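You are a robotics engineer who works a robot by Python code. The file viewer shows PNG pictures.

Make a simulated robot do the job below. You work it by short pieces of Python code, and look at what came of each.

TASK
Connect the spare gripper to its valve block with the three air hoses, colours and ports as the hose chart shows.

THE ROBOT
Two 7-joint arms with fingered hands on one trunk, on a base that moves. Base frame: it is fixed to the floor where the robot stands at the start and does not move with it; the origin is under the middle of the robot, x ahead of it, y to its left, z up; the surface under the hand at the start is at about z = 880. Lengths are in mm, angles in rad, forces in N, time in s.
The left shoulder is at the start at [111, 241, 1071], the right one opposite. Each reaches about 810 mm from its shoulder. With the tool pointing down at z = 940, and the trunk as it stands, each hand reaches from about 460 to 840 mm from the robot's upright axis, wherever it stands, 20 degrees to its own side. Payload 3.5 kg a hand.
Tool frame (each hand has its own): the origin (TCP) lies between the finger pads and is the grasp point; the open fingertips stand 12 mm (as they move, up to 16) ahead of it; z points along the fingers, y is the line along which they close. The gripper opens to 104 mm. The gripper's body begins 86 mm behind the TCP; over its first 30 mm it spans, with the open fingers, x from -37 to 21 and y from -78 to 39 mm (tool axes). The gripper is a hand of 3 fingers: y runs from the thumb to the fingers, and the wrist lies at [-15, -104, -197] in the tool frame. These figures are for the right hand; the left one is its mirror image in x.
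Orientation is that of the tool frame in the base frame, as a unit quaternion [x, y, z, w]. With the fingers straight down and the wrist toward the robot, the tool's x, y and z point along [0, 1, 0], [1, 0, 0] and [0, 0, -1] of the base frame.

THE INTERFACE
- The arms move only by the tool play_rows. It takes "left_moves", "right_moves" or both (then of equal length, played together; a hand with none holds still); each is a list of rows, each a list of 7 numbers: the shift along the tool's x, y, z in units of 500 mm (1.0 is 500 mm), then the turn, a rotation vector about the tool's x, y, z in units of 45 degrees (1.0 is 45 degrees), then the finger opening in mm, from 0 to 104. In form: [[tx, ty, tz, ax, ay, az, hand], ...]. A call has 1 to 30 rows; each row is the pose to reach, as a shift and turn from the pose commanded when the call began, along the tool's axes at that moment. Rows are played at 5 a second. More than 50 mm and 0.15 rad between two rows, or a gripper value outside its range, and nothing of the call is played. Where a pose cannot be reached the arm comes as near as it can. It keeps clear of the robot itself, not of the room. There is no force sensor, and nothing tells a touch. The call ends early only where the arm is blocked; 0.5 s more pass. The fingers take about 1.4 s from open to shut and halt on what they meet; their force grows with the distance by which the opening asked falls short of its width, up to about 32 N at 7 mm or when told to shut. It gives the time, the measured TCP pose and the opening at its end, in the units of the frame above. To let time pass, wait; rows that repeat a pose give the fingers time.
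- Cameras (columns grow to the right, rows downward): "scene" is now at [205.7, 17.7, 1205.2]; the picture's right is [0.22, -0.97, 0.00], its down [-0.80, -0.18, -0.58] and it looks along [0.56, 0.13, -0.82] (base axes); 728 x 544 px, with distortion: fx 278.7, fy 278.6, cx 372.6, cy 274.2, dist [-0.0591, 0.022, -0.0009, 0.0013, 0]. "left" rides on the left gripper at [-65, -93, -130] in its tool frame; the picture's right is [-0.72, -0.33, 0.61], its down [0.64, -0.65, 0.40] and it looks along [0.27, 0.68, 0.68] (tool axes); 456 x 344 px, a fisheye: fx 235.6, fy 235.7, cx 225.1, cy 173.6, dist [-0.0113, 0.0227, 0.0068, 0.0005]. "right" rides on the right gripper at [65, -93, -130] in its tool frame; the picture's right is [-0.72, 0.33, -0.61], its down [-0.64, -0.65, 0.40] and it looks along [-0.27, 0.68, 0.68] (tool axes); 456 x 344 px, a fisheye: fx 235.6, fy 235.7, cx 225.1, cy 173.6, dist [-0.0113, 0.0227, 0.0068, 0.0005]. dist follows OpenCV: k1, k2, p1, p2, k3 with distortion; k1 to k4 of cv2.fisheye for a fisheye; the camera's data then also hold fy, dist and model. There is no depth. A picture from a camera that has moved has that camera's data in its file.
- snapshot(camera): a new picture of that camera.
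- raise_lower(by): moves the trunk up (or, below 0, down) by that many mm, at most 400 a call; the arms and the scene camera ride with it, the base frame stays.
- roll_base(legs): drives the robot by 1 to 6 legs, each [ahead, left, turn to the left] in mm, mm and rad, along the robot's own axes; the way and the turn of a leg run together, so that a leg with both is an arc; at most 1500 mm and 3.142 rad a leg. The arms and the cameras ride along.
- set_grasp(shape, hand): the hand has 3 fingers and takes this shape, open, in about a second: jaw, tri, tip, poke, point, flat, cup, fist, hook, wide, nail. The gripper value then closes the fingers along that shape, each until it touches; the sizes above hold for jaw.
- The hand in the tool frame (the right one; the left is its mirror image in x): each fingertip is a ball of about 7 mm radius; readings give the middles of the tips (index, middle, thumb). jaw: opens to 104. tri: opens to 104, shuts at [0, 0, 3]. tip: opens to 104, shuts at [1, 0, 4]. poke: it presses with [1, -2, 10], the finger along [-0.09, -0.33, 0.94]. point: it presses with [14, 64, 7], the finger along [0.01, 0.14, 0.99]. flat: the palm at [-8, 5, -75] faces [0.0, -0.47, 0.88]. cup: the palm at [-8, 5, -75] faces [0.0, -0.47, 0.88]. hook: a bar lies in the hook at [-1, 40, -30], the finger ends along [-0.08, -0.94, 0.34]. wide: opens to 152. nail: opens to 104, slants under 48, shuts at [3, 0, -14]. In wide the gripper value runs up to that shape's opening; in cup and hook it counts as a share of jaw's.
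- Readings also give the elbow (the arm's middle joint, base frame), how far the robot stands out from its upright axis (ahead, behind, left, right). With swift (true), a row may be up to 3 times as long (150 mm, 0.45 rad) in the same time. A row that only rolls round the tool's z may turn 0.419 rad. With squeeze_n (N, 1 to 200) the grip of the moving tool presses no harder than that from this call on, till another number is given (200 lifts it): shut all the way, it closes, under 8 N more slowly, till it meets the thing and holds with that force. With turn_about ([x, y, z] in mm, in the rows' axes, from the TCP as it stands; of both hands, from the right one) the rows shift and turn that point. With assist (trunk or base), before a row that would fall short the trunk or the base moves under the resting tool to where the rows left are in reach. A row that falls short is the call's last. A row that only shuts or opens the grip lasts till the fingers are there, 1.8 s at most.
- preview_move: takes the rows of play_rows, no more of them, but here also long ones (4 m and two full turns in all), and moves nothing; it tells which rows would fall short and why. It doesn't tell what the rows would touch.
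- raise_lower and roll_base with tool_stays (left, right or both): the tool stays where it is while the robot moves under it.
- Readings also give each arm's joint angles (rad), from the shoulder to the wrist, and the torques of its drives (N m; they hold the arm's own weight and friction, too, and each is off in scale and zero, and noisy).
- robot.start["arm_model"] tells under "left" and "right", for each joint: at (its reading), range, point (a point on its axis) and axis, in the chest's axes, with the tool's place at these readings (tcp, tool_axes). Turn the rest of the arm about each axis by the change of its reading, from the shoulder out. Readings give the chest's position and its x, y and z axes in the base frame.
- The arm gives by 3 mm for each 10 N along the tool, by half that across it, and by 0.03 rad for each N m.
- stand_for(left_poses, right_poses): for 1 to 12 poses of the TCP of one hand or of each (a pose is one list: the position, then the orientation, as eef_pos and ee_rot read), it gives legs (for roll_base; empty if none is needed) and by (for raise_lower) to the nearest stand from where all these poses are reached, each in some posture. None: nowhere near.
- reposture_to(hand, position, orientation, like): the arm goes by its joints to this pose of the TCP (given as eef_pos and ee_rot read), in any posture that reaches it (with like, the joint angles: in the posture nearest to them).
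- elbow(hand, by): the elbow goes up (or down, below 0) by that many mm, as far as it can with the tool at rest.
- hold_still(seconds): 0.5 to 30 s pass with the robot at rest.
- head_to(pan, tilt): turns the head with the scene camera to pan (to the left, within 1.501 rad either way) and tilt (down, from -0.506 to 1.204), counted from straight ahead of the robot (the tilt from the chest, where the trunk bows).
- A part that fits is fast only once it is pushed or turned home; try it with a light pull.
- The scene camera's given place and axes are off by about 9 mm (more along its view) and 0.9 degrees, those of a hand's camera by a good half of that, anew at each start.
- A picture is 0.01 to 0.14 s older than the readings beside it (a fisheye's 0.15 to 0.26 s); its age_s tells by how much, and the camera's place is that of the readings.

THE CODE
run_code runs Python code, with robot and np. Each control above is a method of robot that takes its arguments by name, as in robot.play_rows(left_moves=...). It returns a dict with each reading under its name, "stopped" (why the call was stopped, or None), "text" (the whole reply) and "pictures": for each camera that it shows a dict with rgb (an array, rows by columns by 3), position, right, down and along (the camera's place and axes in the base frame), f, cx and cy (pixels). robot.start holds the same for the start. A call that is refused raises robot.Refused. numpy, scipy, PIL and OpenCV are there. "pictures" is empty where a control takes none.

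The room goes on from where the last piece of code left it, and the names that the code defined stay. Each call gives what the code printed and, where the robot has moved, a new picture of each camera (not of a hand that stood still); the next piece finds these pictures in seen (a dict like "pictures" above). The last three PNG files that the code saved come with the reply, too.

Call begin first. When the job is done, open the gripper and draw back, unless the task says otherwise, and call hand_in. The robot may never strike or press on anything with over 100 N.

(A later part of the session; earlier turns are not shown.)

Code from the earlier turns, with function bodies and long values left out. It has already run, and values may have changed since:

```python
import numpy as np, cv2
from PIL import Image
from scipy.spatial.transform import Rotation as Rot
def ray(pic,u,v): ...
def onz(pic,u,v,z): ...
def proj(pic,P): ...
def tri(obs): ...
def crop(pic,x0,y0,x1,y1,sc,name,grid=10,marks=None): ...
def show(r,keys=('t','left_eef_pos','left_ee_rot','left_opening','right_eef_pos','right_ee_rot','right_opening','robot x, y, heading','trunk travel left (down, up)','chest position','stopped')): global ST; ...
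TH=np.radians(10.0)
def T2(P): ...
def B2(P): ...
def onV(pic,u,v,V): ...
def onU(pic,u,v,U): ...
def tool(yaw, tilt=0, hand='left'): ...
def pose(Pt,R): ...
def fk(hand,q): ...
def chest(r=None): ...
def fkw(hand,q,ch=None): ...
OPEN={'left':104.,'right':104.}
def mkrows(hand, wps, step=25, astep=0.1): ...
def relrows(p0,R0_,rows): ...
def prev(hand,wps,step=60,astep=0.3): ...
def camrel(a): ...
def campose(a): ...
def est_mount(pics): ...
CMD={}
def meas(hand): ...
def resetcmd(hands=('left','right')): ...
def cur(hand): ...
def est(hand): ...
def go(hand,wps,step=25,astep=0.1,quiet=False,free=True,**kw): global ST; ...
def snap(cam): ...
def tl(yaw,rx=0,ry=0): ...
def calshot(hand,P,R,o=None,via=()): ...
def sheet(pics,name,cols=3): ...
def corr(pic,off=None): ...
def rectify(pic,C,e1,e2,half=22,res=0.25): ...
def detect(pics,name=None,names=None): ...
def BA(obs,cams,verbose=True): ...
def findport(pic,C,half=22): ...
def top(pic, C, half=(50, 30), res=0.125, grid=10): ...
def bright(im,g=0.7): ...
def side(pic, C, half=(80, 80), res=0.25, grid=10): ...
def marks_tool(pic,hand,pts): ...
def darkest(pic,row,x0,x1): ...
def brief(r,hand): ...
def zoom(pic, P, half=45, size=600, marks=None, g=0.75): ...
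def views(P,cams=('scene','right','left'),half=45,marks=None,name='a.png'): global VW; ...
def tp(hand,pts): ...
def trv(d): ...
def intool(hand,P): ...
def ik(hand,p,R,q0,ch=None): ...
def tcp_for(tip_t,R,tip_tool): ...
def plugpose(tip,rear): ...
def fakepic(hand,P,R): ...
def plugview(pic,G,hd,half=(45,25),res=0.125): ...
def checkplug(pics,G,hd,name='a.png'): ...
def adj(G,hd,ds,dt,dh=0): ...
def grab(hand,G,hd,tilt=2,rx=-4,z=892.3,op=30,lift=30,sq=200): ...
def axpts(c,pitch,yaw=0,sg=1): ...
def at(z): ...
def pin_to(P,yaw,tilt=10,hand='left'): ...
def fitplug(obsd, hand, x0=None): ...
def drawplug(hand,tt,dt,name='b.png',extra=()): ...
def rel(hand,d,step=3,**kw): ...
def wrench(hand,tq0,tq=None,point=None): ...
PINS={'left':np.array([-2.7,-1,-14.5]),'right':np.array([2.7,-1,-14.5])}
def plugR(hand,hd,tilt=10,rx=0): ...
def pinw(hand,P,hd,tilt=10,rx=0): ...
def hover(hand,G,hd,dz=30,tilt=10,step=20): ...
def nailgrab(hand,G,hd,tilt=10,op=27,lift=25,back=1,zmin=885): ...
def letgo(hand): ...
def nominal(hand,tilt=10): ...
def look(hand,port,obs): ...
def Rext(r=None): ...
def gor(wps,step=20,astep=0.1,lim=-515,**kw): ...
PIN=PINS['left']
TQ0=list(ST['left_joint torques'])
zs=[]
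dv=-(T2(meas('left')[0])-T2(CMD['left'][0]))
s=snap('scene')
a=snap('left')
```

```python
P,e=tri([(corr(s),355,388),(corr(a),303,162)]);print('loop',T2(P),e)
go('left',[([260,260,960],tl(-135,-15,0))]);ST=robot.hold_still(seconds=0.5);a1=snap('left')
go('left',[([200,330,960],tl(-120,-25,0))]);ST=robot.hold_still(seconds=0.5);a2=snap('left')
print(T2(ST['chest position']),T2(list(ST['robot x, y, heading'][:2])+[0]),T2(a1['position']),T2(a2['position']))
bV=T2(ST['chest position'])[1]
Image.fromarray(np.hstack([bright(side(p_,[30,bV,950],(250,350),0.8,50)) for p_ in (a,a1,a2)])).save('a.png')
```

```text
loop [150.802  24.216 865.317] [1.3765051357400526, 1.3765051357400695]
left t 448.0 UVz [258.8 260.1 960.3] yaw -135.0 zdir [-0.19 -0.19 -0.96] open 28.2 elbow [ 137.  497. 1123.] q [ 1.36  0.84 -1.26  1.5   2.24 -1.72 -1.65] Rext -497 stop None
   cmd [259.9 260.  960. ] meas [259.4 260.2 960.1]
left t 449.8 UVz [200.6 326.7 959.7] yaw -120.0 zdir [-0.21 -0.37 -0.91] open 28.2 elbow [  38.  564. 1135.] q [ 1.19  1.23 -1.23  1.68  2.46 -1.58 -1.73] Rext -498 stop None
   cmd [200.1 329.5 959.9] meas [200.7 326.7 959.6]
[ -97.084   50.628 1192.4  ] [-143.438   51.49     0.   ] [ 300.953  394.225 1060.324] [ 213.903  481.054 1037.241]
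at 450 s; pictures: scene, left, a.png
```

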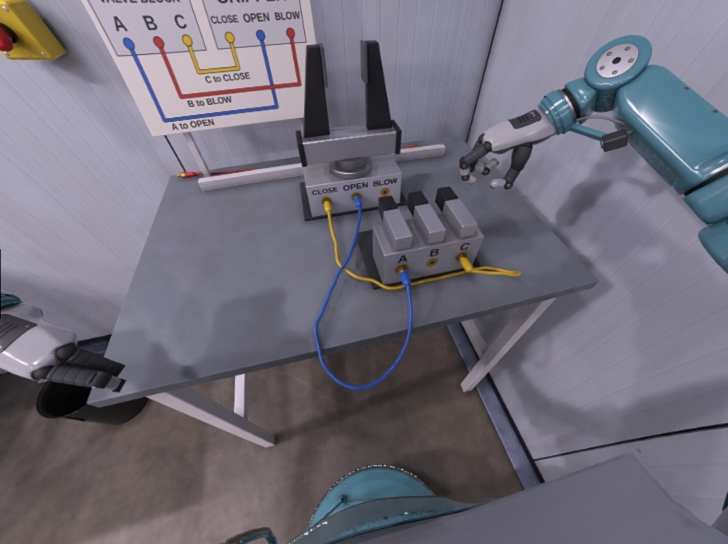

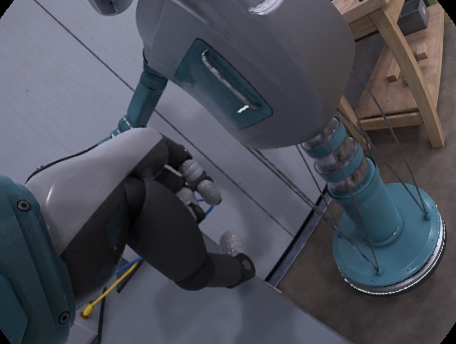

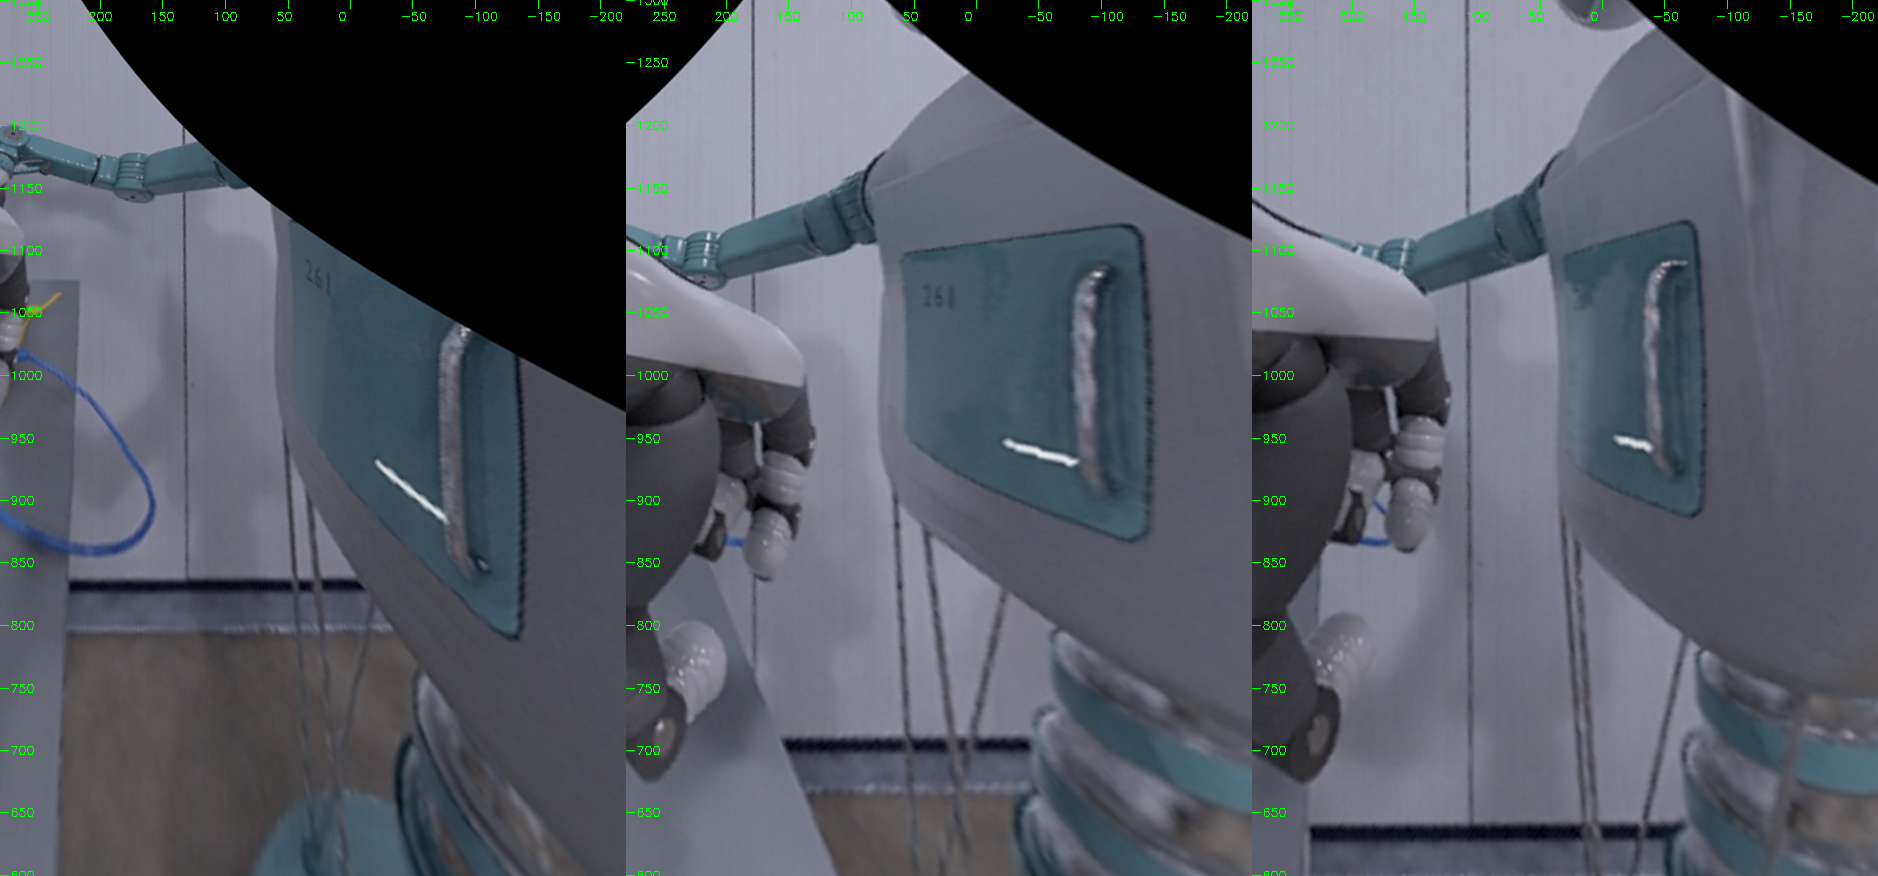

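```python
go('left',[([260,300,1080],tl(-70)),([330,300,1100],tl(-30))],quiet=True)
gor([([440,-280,1060],tl(45)),([500,-300,1060],tl(5))])
r=robot.roll_base(legs=[[120,0,0]]);show(r);resetcmd();brief(r,'right')
gor([([650,-300,1030],tl(0))])
r=robot.roll_base(legs=[[0,0,0.2]],tool_stays='right');show(r);resetcmd();brief(r,'right')
gor([([700,-310,1020],tl(0))])
ST=robot.head_to(pan=-0.6,tilt=0.6)
```

```text
right t 459.8 UVz [ 499.2 -298.6 1061.1] yaw 5.0 zdir [-0.    0.01 -1.  ] open 29.1 elbow [ 140. -396. 1170.] q [ 1.55  0.83 -1.06  1.28  1.17 -1.3   0.29] Rext -467 stop None
t: 461.3 | left_eef_pos: [389.0, 373.2, 1098.8] | left_ee_rot: [0.818, 0.576, 0.001, -0.001] | left_opening: 28.2 | right_eef_pos: [661.5, -186.2, 1060.9] | right_ee_rot: [0.607, 0.794, 0.001, -0.002] | right_opening: 29.1 | robot x, y, heading: [-39.0, 44.2, 0.175] | trunk travel left (down, up): [-287.0, 467.0] | chest position: [11.8, 53.4, 1192.8] | stopped: None
right t 461.3 UVz [ 619.1 -298.2 1060.9] yaw 5.2 zdir [-0.  0. -1.] open 29.1 elbow [ 261. -397. 1169.] q [ 1.55  0.83 -1.06  1.28  1.17 -1.3   0.29] Rext -468 stop None
right t 462.9 UVz [ 647.3 -299.8 1029.4] yaw -0.0 zdir [-0. -0. -1.] open 29.1 elbow [ 280. -375. 1162.] q [ 1.53  0.74 -1.08  1.13  1.08 -1.23  0.33] Rext -446 stop None
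t: 465.2 | left_eef_pos: [317.4, 449.2, 1100.2] | left_ee_rot: [0.758, 0.652, 0.0, -0.001] | left_opening: 28.2 | right_eef_pos: [688.5, -188.5, 1028.9] | right_ee_rot: [0.645, 0.764, -0.001, 0.002] | right_opening: 29.1 | robot x, y, heading: [-43.0, 42.4, 0.368] | trunk travel left (down, up): [-287.0, 467.0] | chest position: [7.8, 62.5, 1192.4] | stopped: None
right t 465.2 UVz [ 645.3 -305.2 1028.9] yaw -0.3 zdir [ 0. -0. -1.] open 29.1 elbow [ 284. -400. 1156.] q [ 1.4   1.12 -0.99  1.4   1.12 -1.24  0.42] Rext -520 stop None
right t 466.7 UVz [ 700.4 -310.  1021.3] yaw 0.1 zdir [ 0.    0.01 -1.  ] open 29.1 elbow [ 326. -356. 1158.] q [ 1.48  0.92 -0.99  1.01  1.11 -1.19  0.21] Rext -501 stop None
at 468 s; pictures: scene, right, left
```

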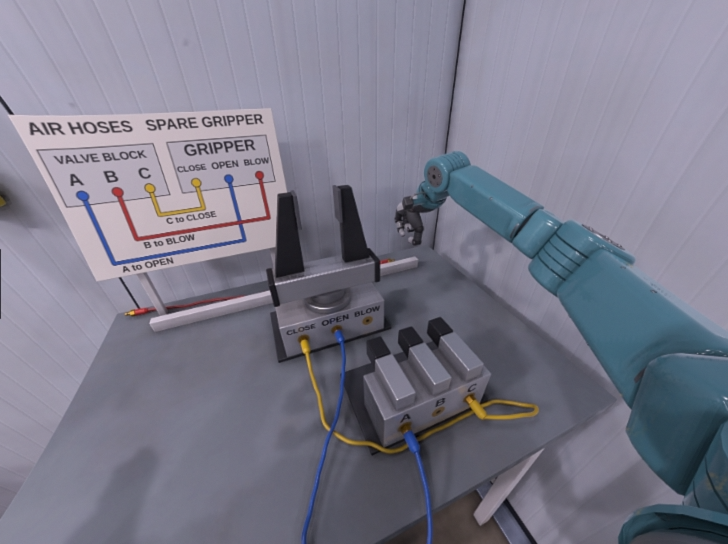

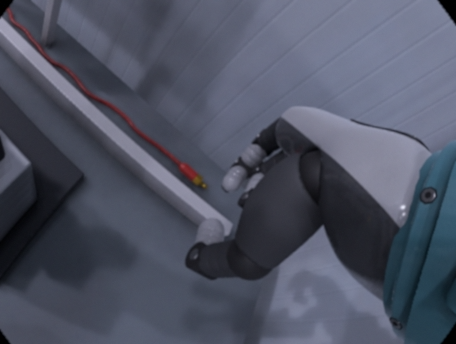

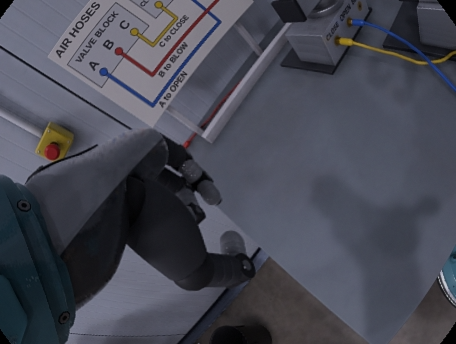

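```python
def Rext(r=None):
    r=r or ST;P=T2(fkw('right',r['right_joint angles'],chest(r))[2]);return min(P[3,1]-75,P[5,1]-60,P[2,1]-80)
def brief(r,hand):
    p,R=np.array(r[hand+'_eef_pos']),Rot.from_quat(r[hand+'_ee_rot'])
    y=T2(R.apply([0,1,0]));z=T2(R.apply([0,0,1]))
    print(hand,'t',r['t'],'UVz',T2(p).round(1),'yaw',round(np.degrees(np.arctan2(y[1],y[0])),1),'zdir',z.round(2),'open',r[hand+'_opening'],'elbow',T2(r[hand+'_elbow']).round(0),'q',np.round(r[hand+'_joint angles'],2),'Rext',round(Rext(r)),'stop',r['stopped'])
a=snap('right');RA=a
ims=[bright(top(a,[810,-190,z],(230,75),0.25,20)) for z in (886,913)]
Image.fromarray(np.vstack(ims)).save('a.png')
print(T2(list(ST['robot x, y, heading'][:2])+[0]))
```

```text
[-34.984  49.223   0.   ]
at 468 s; pictures: a.png
```

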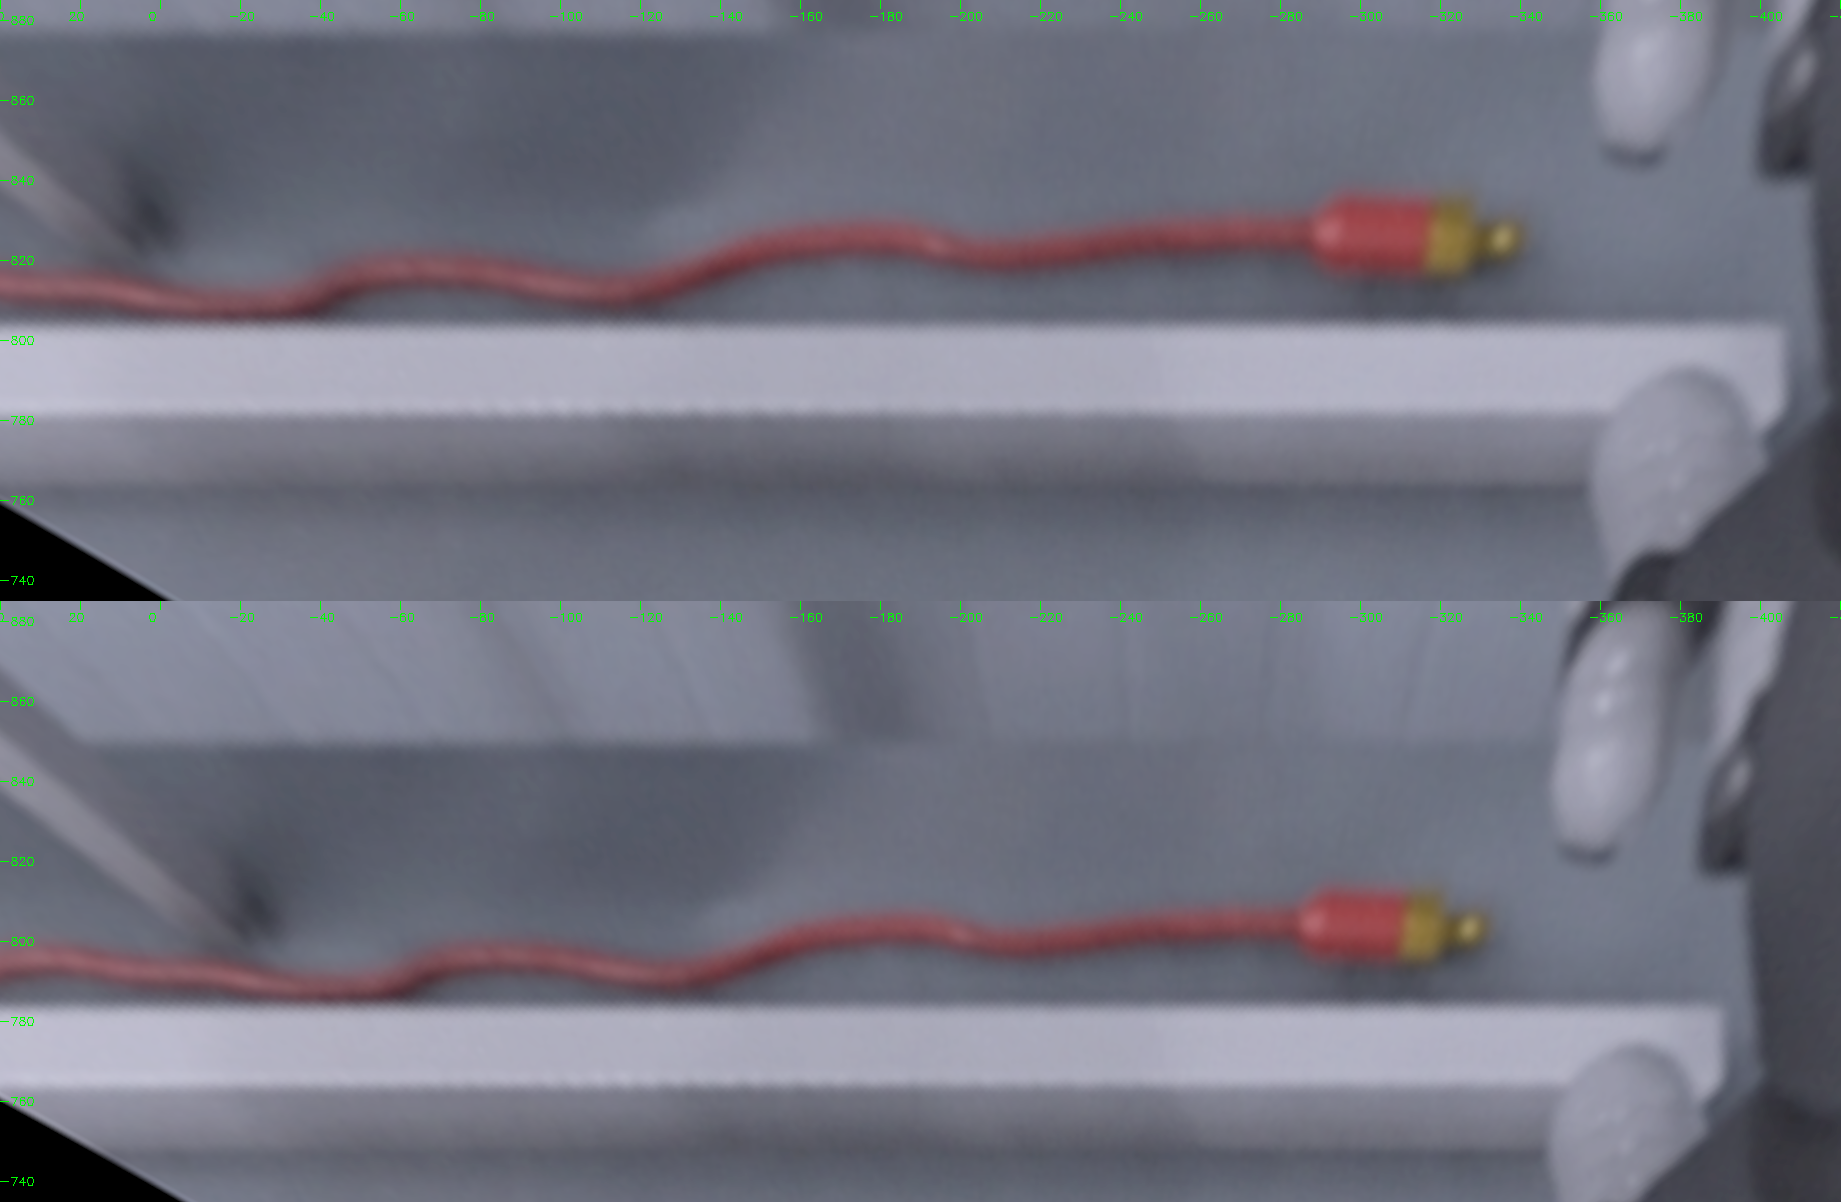

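```python
r=robot.roll_base(legs=[[15,0,0.22]],tool_stays='right');show(r);resetcmd();brief(r,'right')
gor([([750,-305,1000],tl(0))])
r=robot.raise_lower(by=-70,tool_stays='both');show(r);resetcmd();brief(r,'right');brief(r,'left')
r=robot.set_grasp(shape='poke',hand='right');ST=r;OPEN['right']=r['right_opening'];print(r['right_opening'],r['right_fingertips'])
print(T2(list(ST['robot x, y, heading'][:2])+[0]))
ST=robot.head_to(pan=-0.8,tilt=0.5)
G,hd,L=plugpose([823.5,-340],[825,-287]);G[2]=888.5
prev('right',[pinw('right',[843,-303,920],-90),pinw('right',[843,-303,885],-90)])
```

```text
t: 470.6 | left_eef_pos: [232.7, 523.6, 1098.8] | left_ee_rot: [0.682, 0.731, 0.0, -0.002] | left_opening: 28.2 | right_eef_pos: [744.3, -183.2, 1020.3] | right_ee_rot: [0.642, 0.767, 0.003, 0.001] | right_opening: 29.1 | robot x, y, heading: [-26.4, 53.3, 0.587] | trunk travel left (down, up): [-287.0, 467.0] | chest position: [17.3, 79.1, 1194.1] | stopped: None
right t 470.6 UVz [ 701.2 -309.7 1020.3] yaw 0.1 zdir [ 0.01  0.   -1.  ] open 29.1 elbow [ 323. -380. 1174.] q [ 1.23  1.42 -0.91  1.35  1.26 -1.11  0.33] Rext -456 stop None
right t 472.2 UVz [ 750.6 -305.4  998.7] yaw -0.0 zdir [-0.01 -0.   -1.  ] open 29.1 elbow [ 373. -336. 1155.] q [ 1.31  1.2  -0.9   1.01  1.18 -1.12  0.17] Rext -411 stop None
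t: 474.0 | left_eef_pos: [232.6, 523.6, 1099.3] | left_ee_rot: [0.682, 0.731, 0.0, -0.002] | left_opening: 28.2 | right_eef_pos: [792.5, -170.5, 999.1] | right_ee_rot: [0.643, 0.766, -0.003, -0.002] | right_opening: 29.1 | robot x, y, heading: [-26.4, 53.3, 0.587] | trunk travel left (down, up): [-217.0, 537.0] | chest position: [36.3, 91.1, 1124.8] | stopped: None
right t 474.0 UVz [ 750.9 -305.5  999.1] yaw -0.0 zdir [-0.01 -0.   -1.  ] open 29.1 elbow [ 383. -339. 1108.] q [ 1.51  1.26 -0.88  1.1   1.18 -1.29  0.17] Rext -415 stop None
left t 474.0 UVz [ 320.   475.3 1099.3] yaw -6.0 zdir [-0.  0. -1.] open 28.2 elbow [   5.  612. 1155.] q [ 1.93  1.13 -1.12  2.03  1.64 -1.48  0.42] Rext -415 stop None
0.0 [[1.7, 3.9, 4.0], [-9.6, -3.5, -45.2], [10.7, 1.0, -37.8]]
[-16.743  57.075   0.   ]
4 right hand would fall short: row 3, 4 (row 3: the arm is stretched; short by 18.0 mm and 0.017 rad; the last pose is in reach with the trunk moved by -50.0 mm; with assist the robot looks for a place from which the rows are in reach)
right fingertips at the last pose, as now bent (base frame): [[884.0, -155.0, 867.0], [881.0, -158.0, 918.0], [878.0, -144.0, 910.0]]
at 477 s; pictures: scene, right, left
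```

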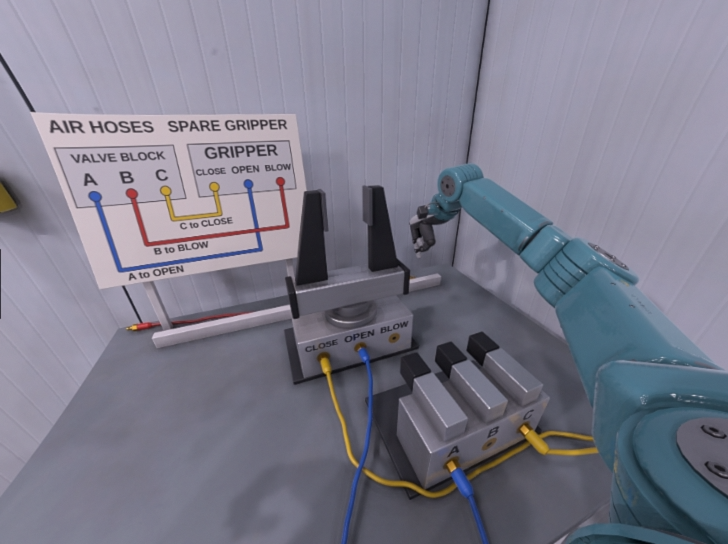

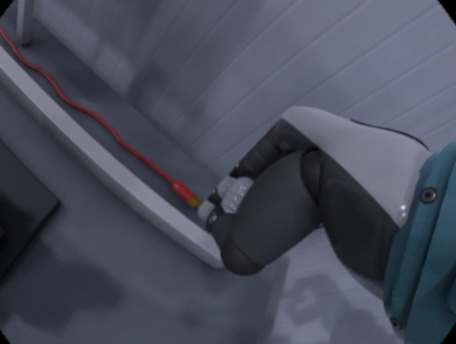

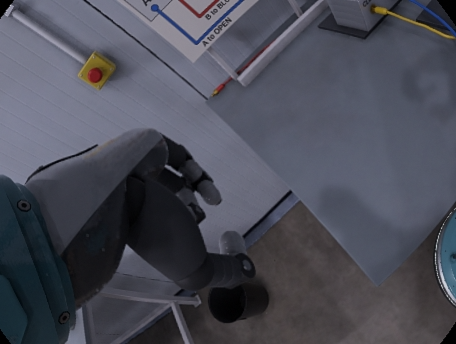

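```python
def roll_uv(dU,dV,dh=0,**kw):
    h=ST['robot x, y, heading'][2]-TH;c,s_=np.cos(h),np.sin(h)
    r=robot.roll_base(legs=[[float(c*dU+s_*dV),float(-s_*dU+c*dV),0]]+([[0,0,dh]] if dh else []),**kw);show(r,('t','stopped'));resetcmd()
    print('base',T2(list(ST['robot x, y, heading'][:2])+[0]).round(0),round(np.degrees(ST['robot x, y, heading'][2]-TH),1));brief(r,'left');brief(r,'right')
roll_uv(5,-35,0.1,tool_stays='right')
prev('right',[pinw('right',[843,-303,920],-90),pinw('right',[843,-303,885],-90)])
a=snap('right');p_,R_=a['pose']
for u,v in[(213,213),(240,258)]:
    o,d=ray(corr(a),u,v);o=R_.inv().apply(o-p_);d=R_.inv().apply(d);print([(o+d*(x-o[0])/d[0]).round(0) for x in(5,10,15)])
s=snap('scene');Image.fromarray(np.hstack([zoom(s,tp('right',[0,0,-25]),60)[0],zoom(a,tp('right',[0,0,-25]),60)[0]])).save('a.png')
```

```text
t: 479.2 | stopped: None
base [-13.  21.   0.] 29.0
left t 479.2 UVz [ 283.5  471.6 1099.1] yaw -0.4 zdir [-0.  0. -1.] open 28.2 elbow [ -45.  577. 1155.] q [ 1.93  1.13 -1.12  2.03  1.64 -1.48  0.42] Rext -451 stop None
right t 479.2 UVz [ 749.1 -309.5  999.3] yaw -0.4 zdir [-0.  0. -1.] open 0.0 elbow [ 382. -377. 1117.] q [ 1.38  1.46 -0.86  1.3   1.25 -1.25  0.32] Rext -451 stop None
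4 every row is in reach
right fingertips at the last pose, as now bent (base frame): [[884.0, -155.0, 868.0], [881.0, -158.0, 919.0], [879.0, -144.0, 910.0]]
[array([  5., -10., -13.]), array([ 10., -18., -25.]), array([ 15., -26., -36.])]
[array([  5., -51., -58.]), array([ 10., -55., -65.]), array([ 15., -59., -72.])]
at 479 s; pictures: scene, right, left, a.png
```

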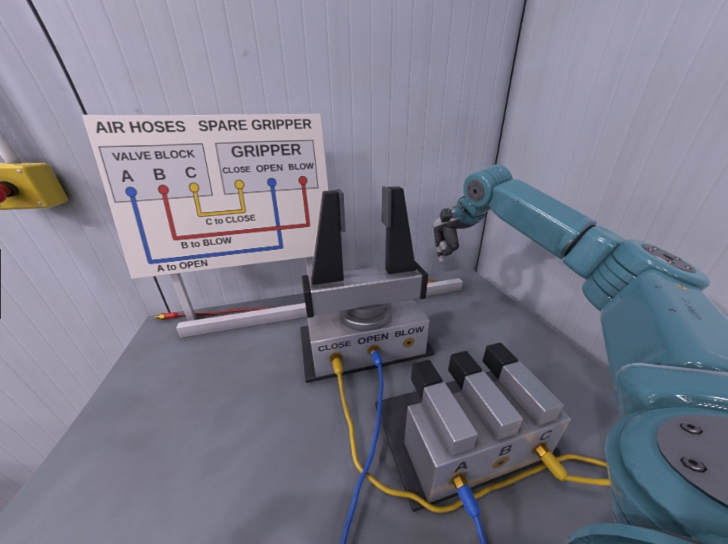

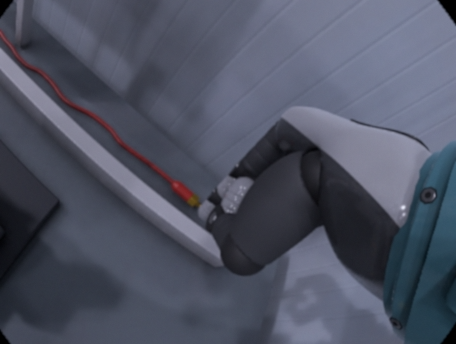

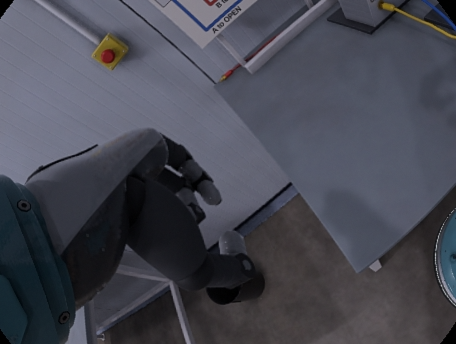

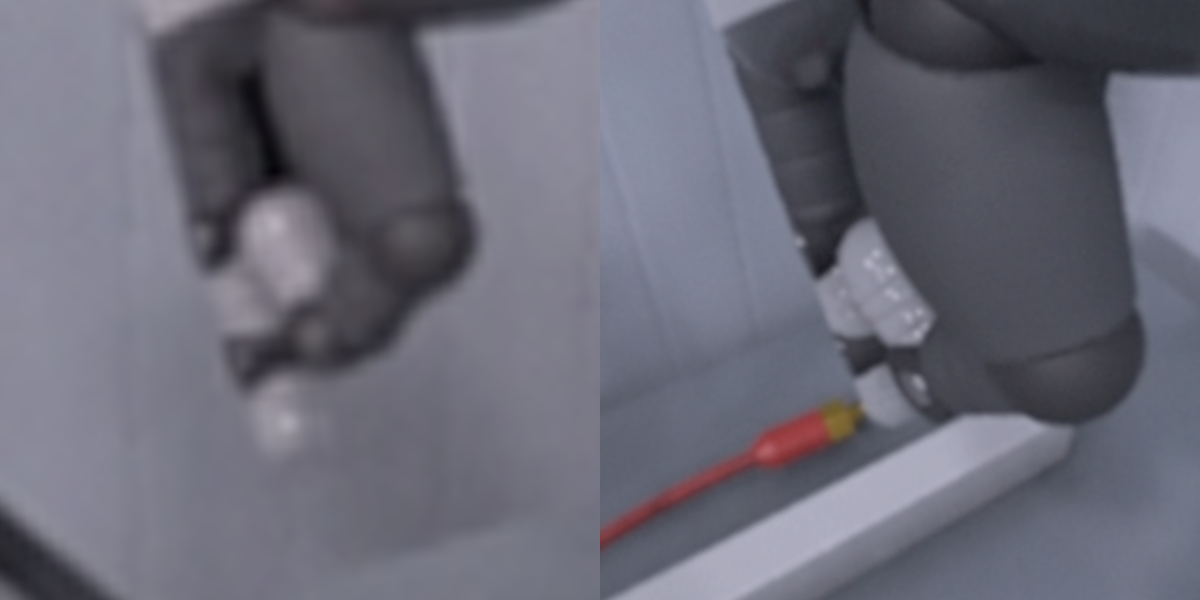

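```python
FT=np.array(ST['right_fingertips'][0]);RP=tl(-35,5)
def ft(P): return (tcp_for(P,RP,FT),RP)
r=prev('right',[ft([806,-307,940]),ft([806,-307,891]),ft([828,-307,891])])
q,e=ik('right',B2(ft([828,-307,891])[0]),RP,np.array(ST['right_joint angles']));print(T2(fkw('right',q)[2][[1,3,5]]).round(0),e)
if 'every row' in r['text']:
    gor([ft([790,-307,960]),ft([806,-307,935])],step=15)
    ST=robot.hold_still(seconds=0.5);a=snap('right');G,hd,L=plugpose([823.5,-340],[825,-287]);G[2]=888.5;checkplug([a,RA],G,hd)
```

```text
5 every row is in reach
right fingertips at the last pose, as now bent (base frame): [[869.0, -159.0, 892.0], [865.0, -169.0, 942.0], [871.0, -156.0, 936.0]]
[[ 186. -144. 1121.]
 [ 469. -250. 1095.]
 [ 748. -273. 1100.]] 0.0023978125416509186
right t 483.4 UVz [ 803.5 -311.6  940.1] yaw -35.1 zdir [-0.07  0.05 -1.  ] open 0.0 elbow [ 452. -290. 1096.] q [ 1.5   1.09 -0.9   0.83  0.79 -1.39  0.76] Rext -365 stop None
at 484 s; pictures: scene, right, a.png
```

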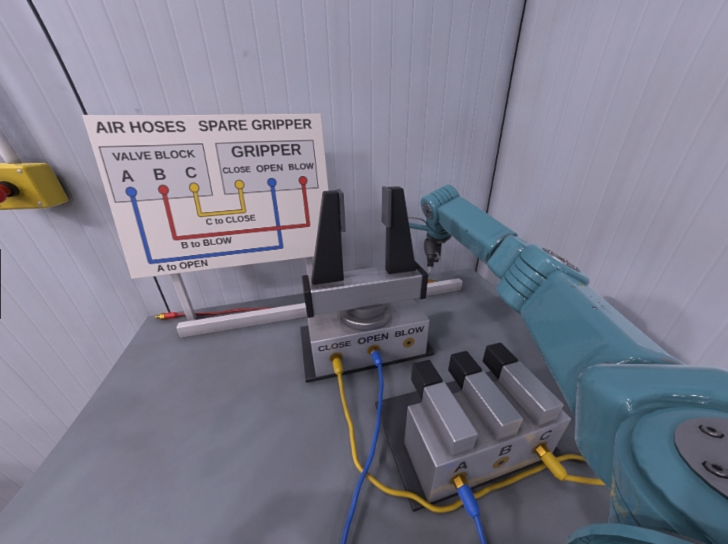

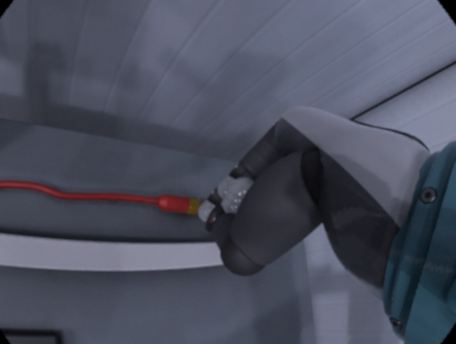

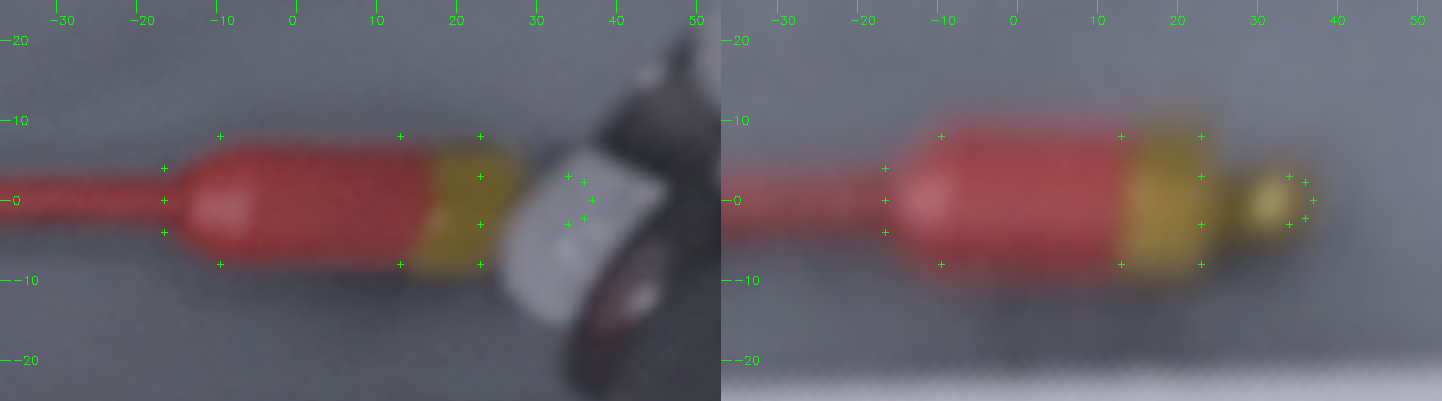

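```python
TQ0=list(ST['right_joint torques']);ok=True
for z in (915,903,896,891):
    go('right',[ft([806,-307,z])],step=7,free=False,quiet=True)
    pm,Rm=meas('right');print(z,T2(pm+Rm.apply(FT)).round(1),end=' ');F=wrench('right',TQ0,point=FT)
    if abs(F[2])>6: ok=False;break
if ok:
    go('right',[ft([827,-307,890.5])],step=3,free=False);wrench('right',TQ0,point=FT)
    go('right',[ft([822,-307,893]),ft([818,-307,930]),([770,-320,960],tl(-5))],step=12)
    ST=robot.hold_still(seconds=0.5);a=snap('right')
    Image.fromarray(bright(top(a,[835,-300,888.5],(80,55),0.15))).save('a.png')
```

```text
915 [ 806.  -307.4  915.8] force by hand (UVz) [ 0.2 -0.2 -0.4] res [-0.4  0.7 -1.2  1.9 -0.5 -0.4  1.2] | full [ 7.99 -1.67  0.47  0.37  1.69 -0.07]
903 [ 806.  -307.3  903. ] force by hand (UVz) [-0.5 -0.2  0.4] res [ 0.7 -1.7 -0.4  0.1 -0.9  0.  -1.2] | full [-5.71 -0.53 -0.13  0.13 -1.14  0.18]
896 [ 806.4 -307.2  895.4] force by hand (UVz) [ 0.2 -0.3 -0.2] res [ 0.5 -2.1 -0.9  1.2 -1.6 -0.6 -0. ] | full [-2.21 -1.78 -0.6   0.42 -0.55  0.27]
891 [ 805.9 -307.3  889.8] force by hand (UVz) [ 0.5 -0.3 -0.2] res [ 0.3 -1.4 -1.2  1.6 -1.3 -0.1 -0.8] | full [ 1.24 -1.78 -0.31  0.42  0.16  0.11]
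right t 488.9 UVz [ 827.1 -308.6  893.8] yaw -34.8 zdir [-0.07  0.05 -1.  ] open 0.0 elbow [ 468. -254. 1088.] q [ 1.5   0.96 -0.89  0.55  0.76 -1.22  0.68] Rext -333 stop None
   cmd [ 826.5 -310.   894.1] meas [ 826.1 -308.8  894.1]
force by hand (UVz) [0.3 0.1 0.3] res [-3.2  1.9  5.1  0.7  0.4 -0.   0.4] | full [17.41 -1.41  0.79  0.22  3.62 -0.48]
right t 491.6 UVz [ 771.1 -319.3  960.5] yaw -4.7 zdir [ 0. -0. -1.] open 0.0 elbow [ 393. -367. 1104.] q [ 1.27  1.4  -0.82  1.19  1.18 -1.16  0.36] Rext -441 stop None
   cmd [ 770.1 -319.9  960. ] meas [ 770.5 -319.5  960.1]
at 492 s; pictures: scene, right, a.png
```

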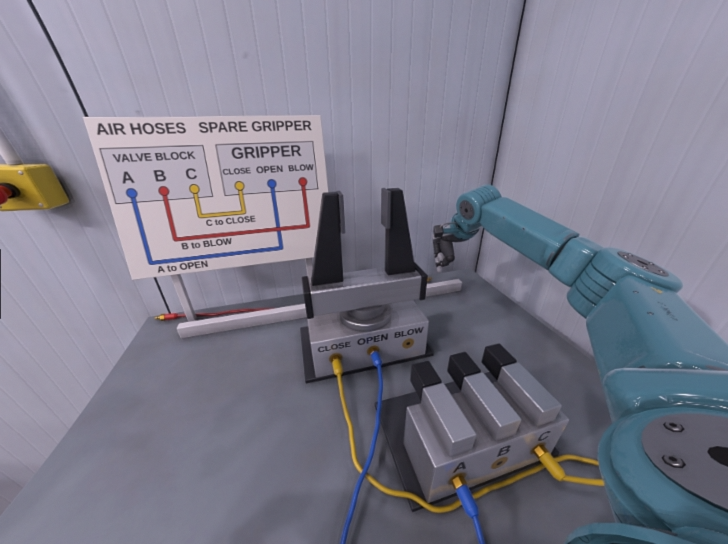

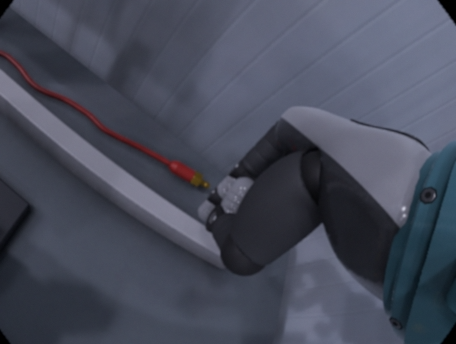

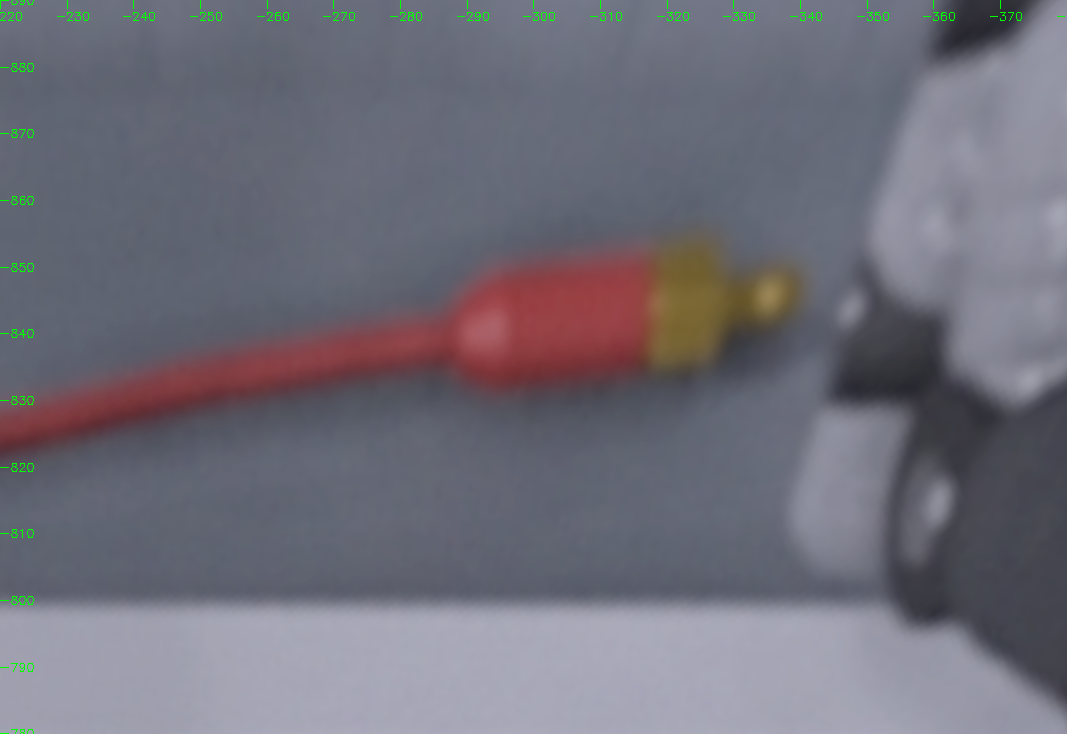

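```python
G,hd,L=plugpose([846.5,-340.5],[839.3,-287.7]);G[2]=888.5;print(G,hd,L)
r=robot.set_grasp(shape='nail',hand='right');ST=r;OPEN['right']=r['right_opening']
go('right',[(None,None,26),(None,None,26)],quiet=True)
r=prev('right',[pinw('right',G+[2,0,45],hd),pinw('right',G+[2,0,-4],hd)])
if 'every row' in r['text']: hover('right',G,hd,dz=42,step=15)
```

```text
[ 841.501 -303.839  888.5  ] -82.23483398157462 53.288647946818855
3 every row is in reach
right fingertips at the last pose, as now bent (base frame): [[904.0, -147.0, 883.0], [882.0, -160.0, 918.0], [865.0, -160.0, 884.0]]
right t 496.8 UVz [ 841.6 -307.4  915.9] yaw 7.9 zdir [ 0.02 -0.17 -0.99] open 26.6 elbow [ 460. -272. 1090.] q [ 1.49  1.01 -0.84  0.56  1.03 -1.03 -0.21] Rext -363 stop None
   cmd [ 842.9 -307.8  916.6] meas [ 842.1 -307.3  915.8]
at 497 s; pictures: scene, right, a.png
```

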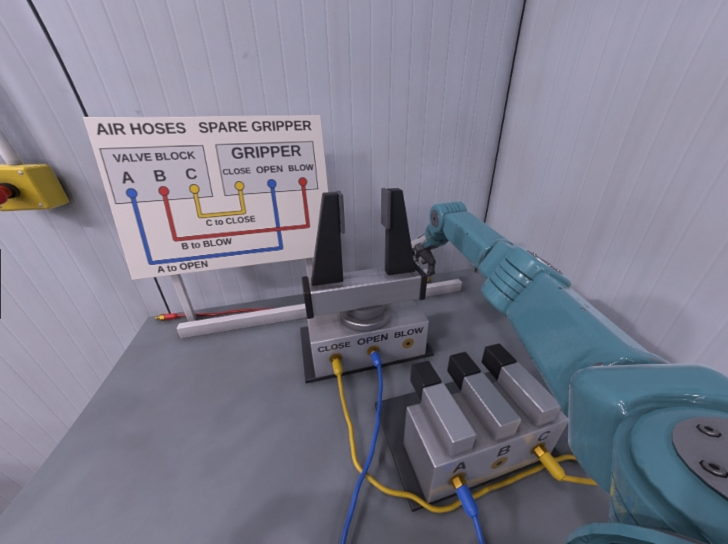

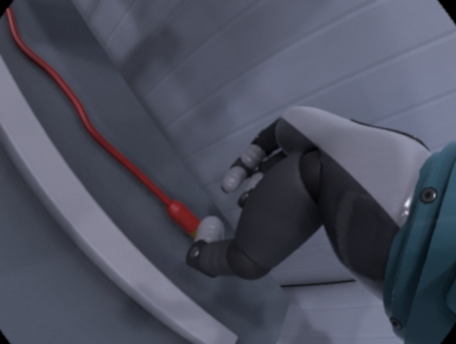

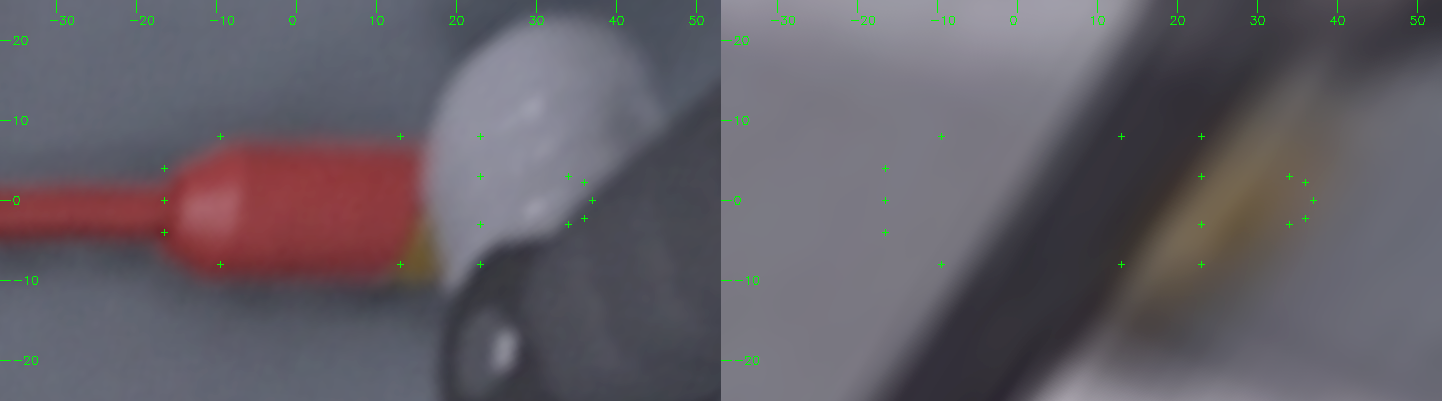

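```python
G,hd=adj(G,hd,0,0.5,0);Gp=adj(G,hd,-1.5,0)[0]
TQ0=list(ST['right_joint torques']);ok=True;PIN=PINS['right']
for z in (915,905,897):
    go('right',[pinw('right',[Gp[0],Gp[1],z],hd)],step=6,free=False,quiet=True)
    pm,Rm=meas('right');print(z,T2(pm+Rm.apply(PIN)).round(1),end=' ');F=wrench('right',TQ0,point=PIN)
    if abs(F[2])>4.5: ok=False;break
if ok: nailgrab('right',G,hd,op=26,back=1.5,lift=50)
```

```text
915 [ 841.5 -301.9  913.1] force by hand (UVz) [ 0.5 -0.5 -0.3] res [-1.3  1.3 -0.1  1.3  0.2  0.1  0.5] | full [14.82 -3.32  0.16  0.5   2.69  0.31]
905 [ 841.9 -302.6  904.3] force by hand (UVz) [ 0.2 -0.4  0.2] res [ 0.1 -0.7  0.3  0.3 -1.  -0.3  0.8] | full [-1.11 -0.78 -0.07  0.14 -0.29  0.13]
897 [ 842.5 -301.5  895. ] force by hand (UVz) [-0.2 -0.5  0.7] res [-2.2  1.3  1.   2.  -0.5 -0.   1.4] | full [22.6  -5.59  0.4   0.95  4.14  0.63]
889.5 [ 841.4 -301.8  888.9] force by hand (UVz) [-1.5  0.1  1.4] res [ 0.7 -0.6 -0.2 -0.4 -0.  -0.  -0.8] | full [-8.55  1.52  1.52 -0.25 -1.29 -0.19]
888.0 [ 840.8 -302.6  887.9] force by hand (UVz) [ 0.1  0.1 -0.1] res [-0.6  0.6 -0.7  1.3 -0.6 -0.1  1.3] | full [11.52 -2.88 -0.57  0.59  2.04  0.42]
886.5 [ 842.  -303.   887.3] force by hand (UVz) [ 0.1  0.1 -2.9] res [ 0.7 -0.4 -0.3 -0.7  0.  -0.  -0.1] | full [-7.78  1.84 -2.66 -0.31 -1.42 -0.19]
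12.6 [[2.9, 11.9, -14.0], [-8.3, -3.6, -46.1], [2.0, -15.1, -14.1]]
right t 507.5 UVz [ 844.7 -306.8  922.6] yaw 7.8 zdir [ 0.02 -0.17 -0.99] open 8.7 elbow [ 458. -269. 1093.] q [ 1.5   1.   -0.82  0.56  1.   -1.05 -0.21] Rext -362 stop None
   cmd [ 843.6 -307.2  924.1] meas [ 844.3 -307.   923.3]
8.7 [[3.6, 10.0, -14.2], [-8.6, -1.7, -59.1], [2.5, -12.7, -14.8]]
at 508 s; pictures: scene, right, a.png
```

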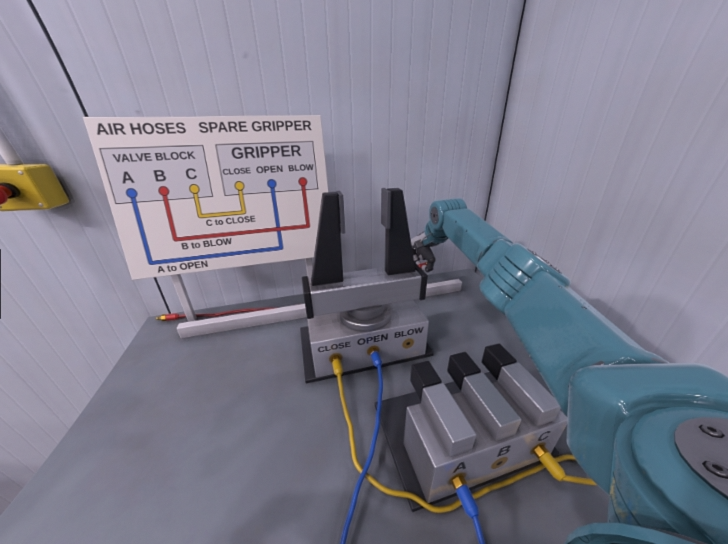

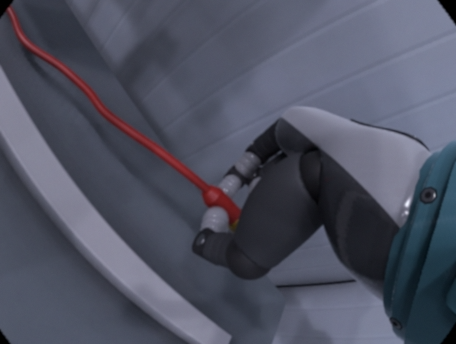

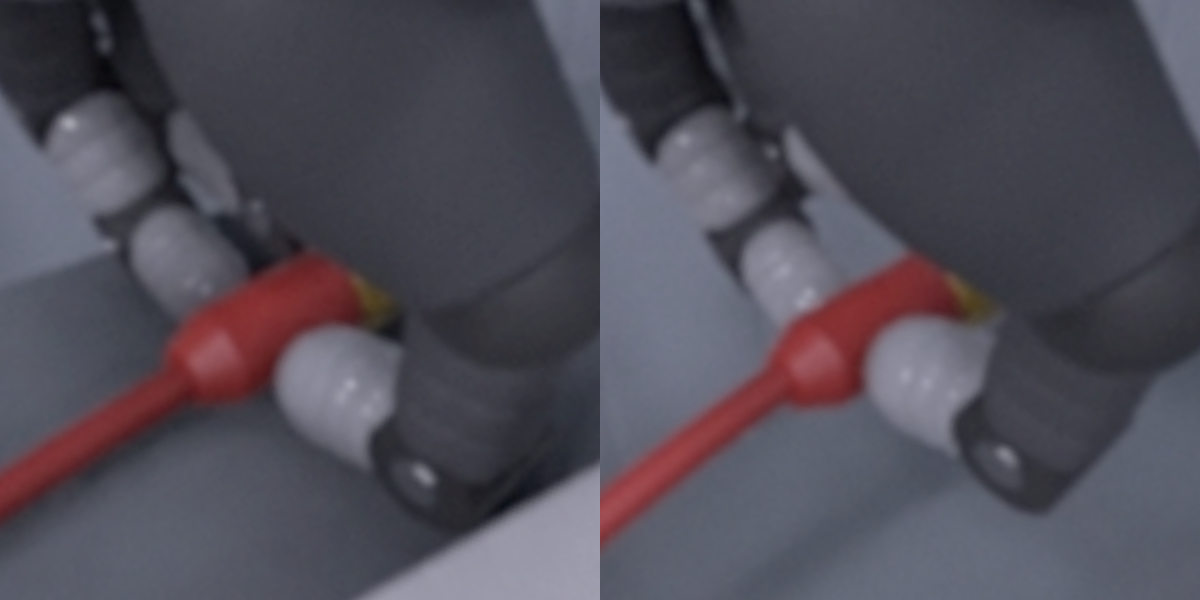

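```python
wp=[pinw('right',[810,-370,960],-90),pinw('right',[775,-435,990],-100),pinw('right',[745,-435,1080],-100)]
r=prev('right',wp);TQ0=list(ST['right_joint torques'])
if 'every row' in r['text']: gor(wp,step=14)
s=snap('scene');crop(s,140,240,480,360,4,'a.png')
```

```text
6 every row is in reach
right fingertips at the last pose, as now bent (base frame): [[820.0, -299.0, 1079.0], [808.0, -303.0, 1125.0], [797.0, -300.0, 1080.0]]
right t 516.0 UVz [ 744.  -439.4 1067.2] yaw -10.0 zdir [-0.03 -0.18 -0.98] open 8.0 elbow [ 400. -357. 1130.] q [ 1.62  1.35 -0.69  0.92  0.85 -1.47 -0.02] Rext -463 stop None
at 516 s; pictures: scene, right, a.png
```

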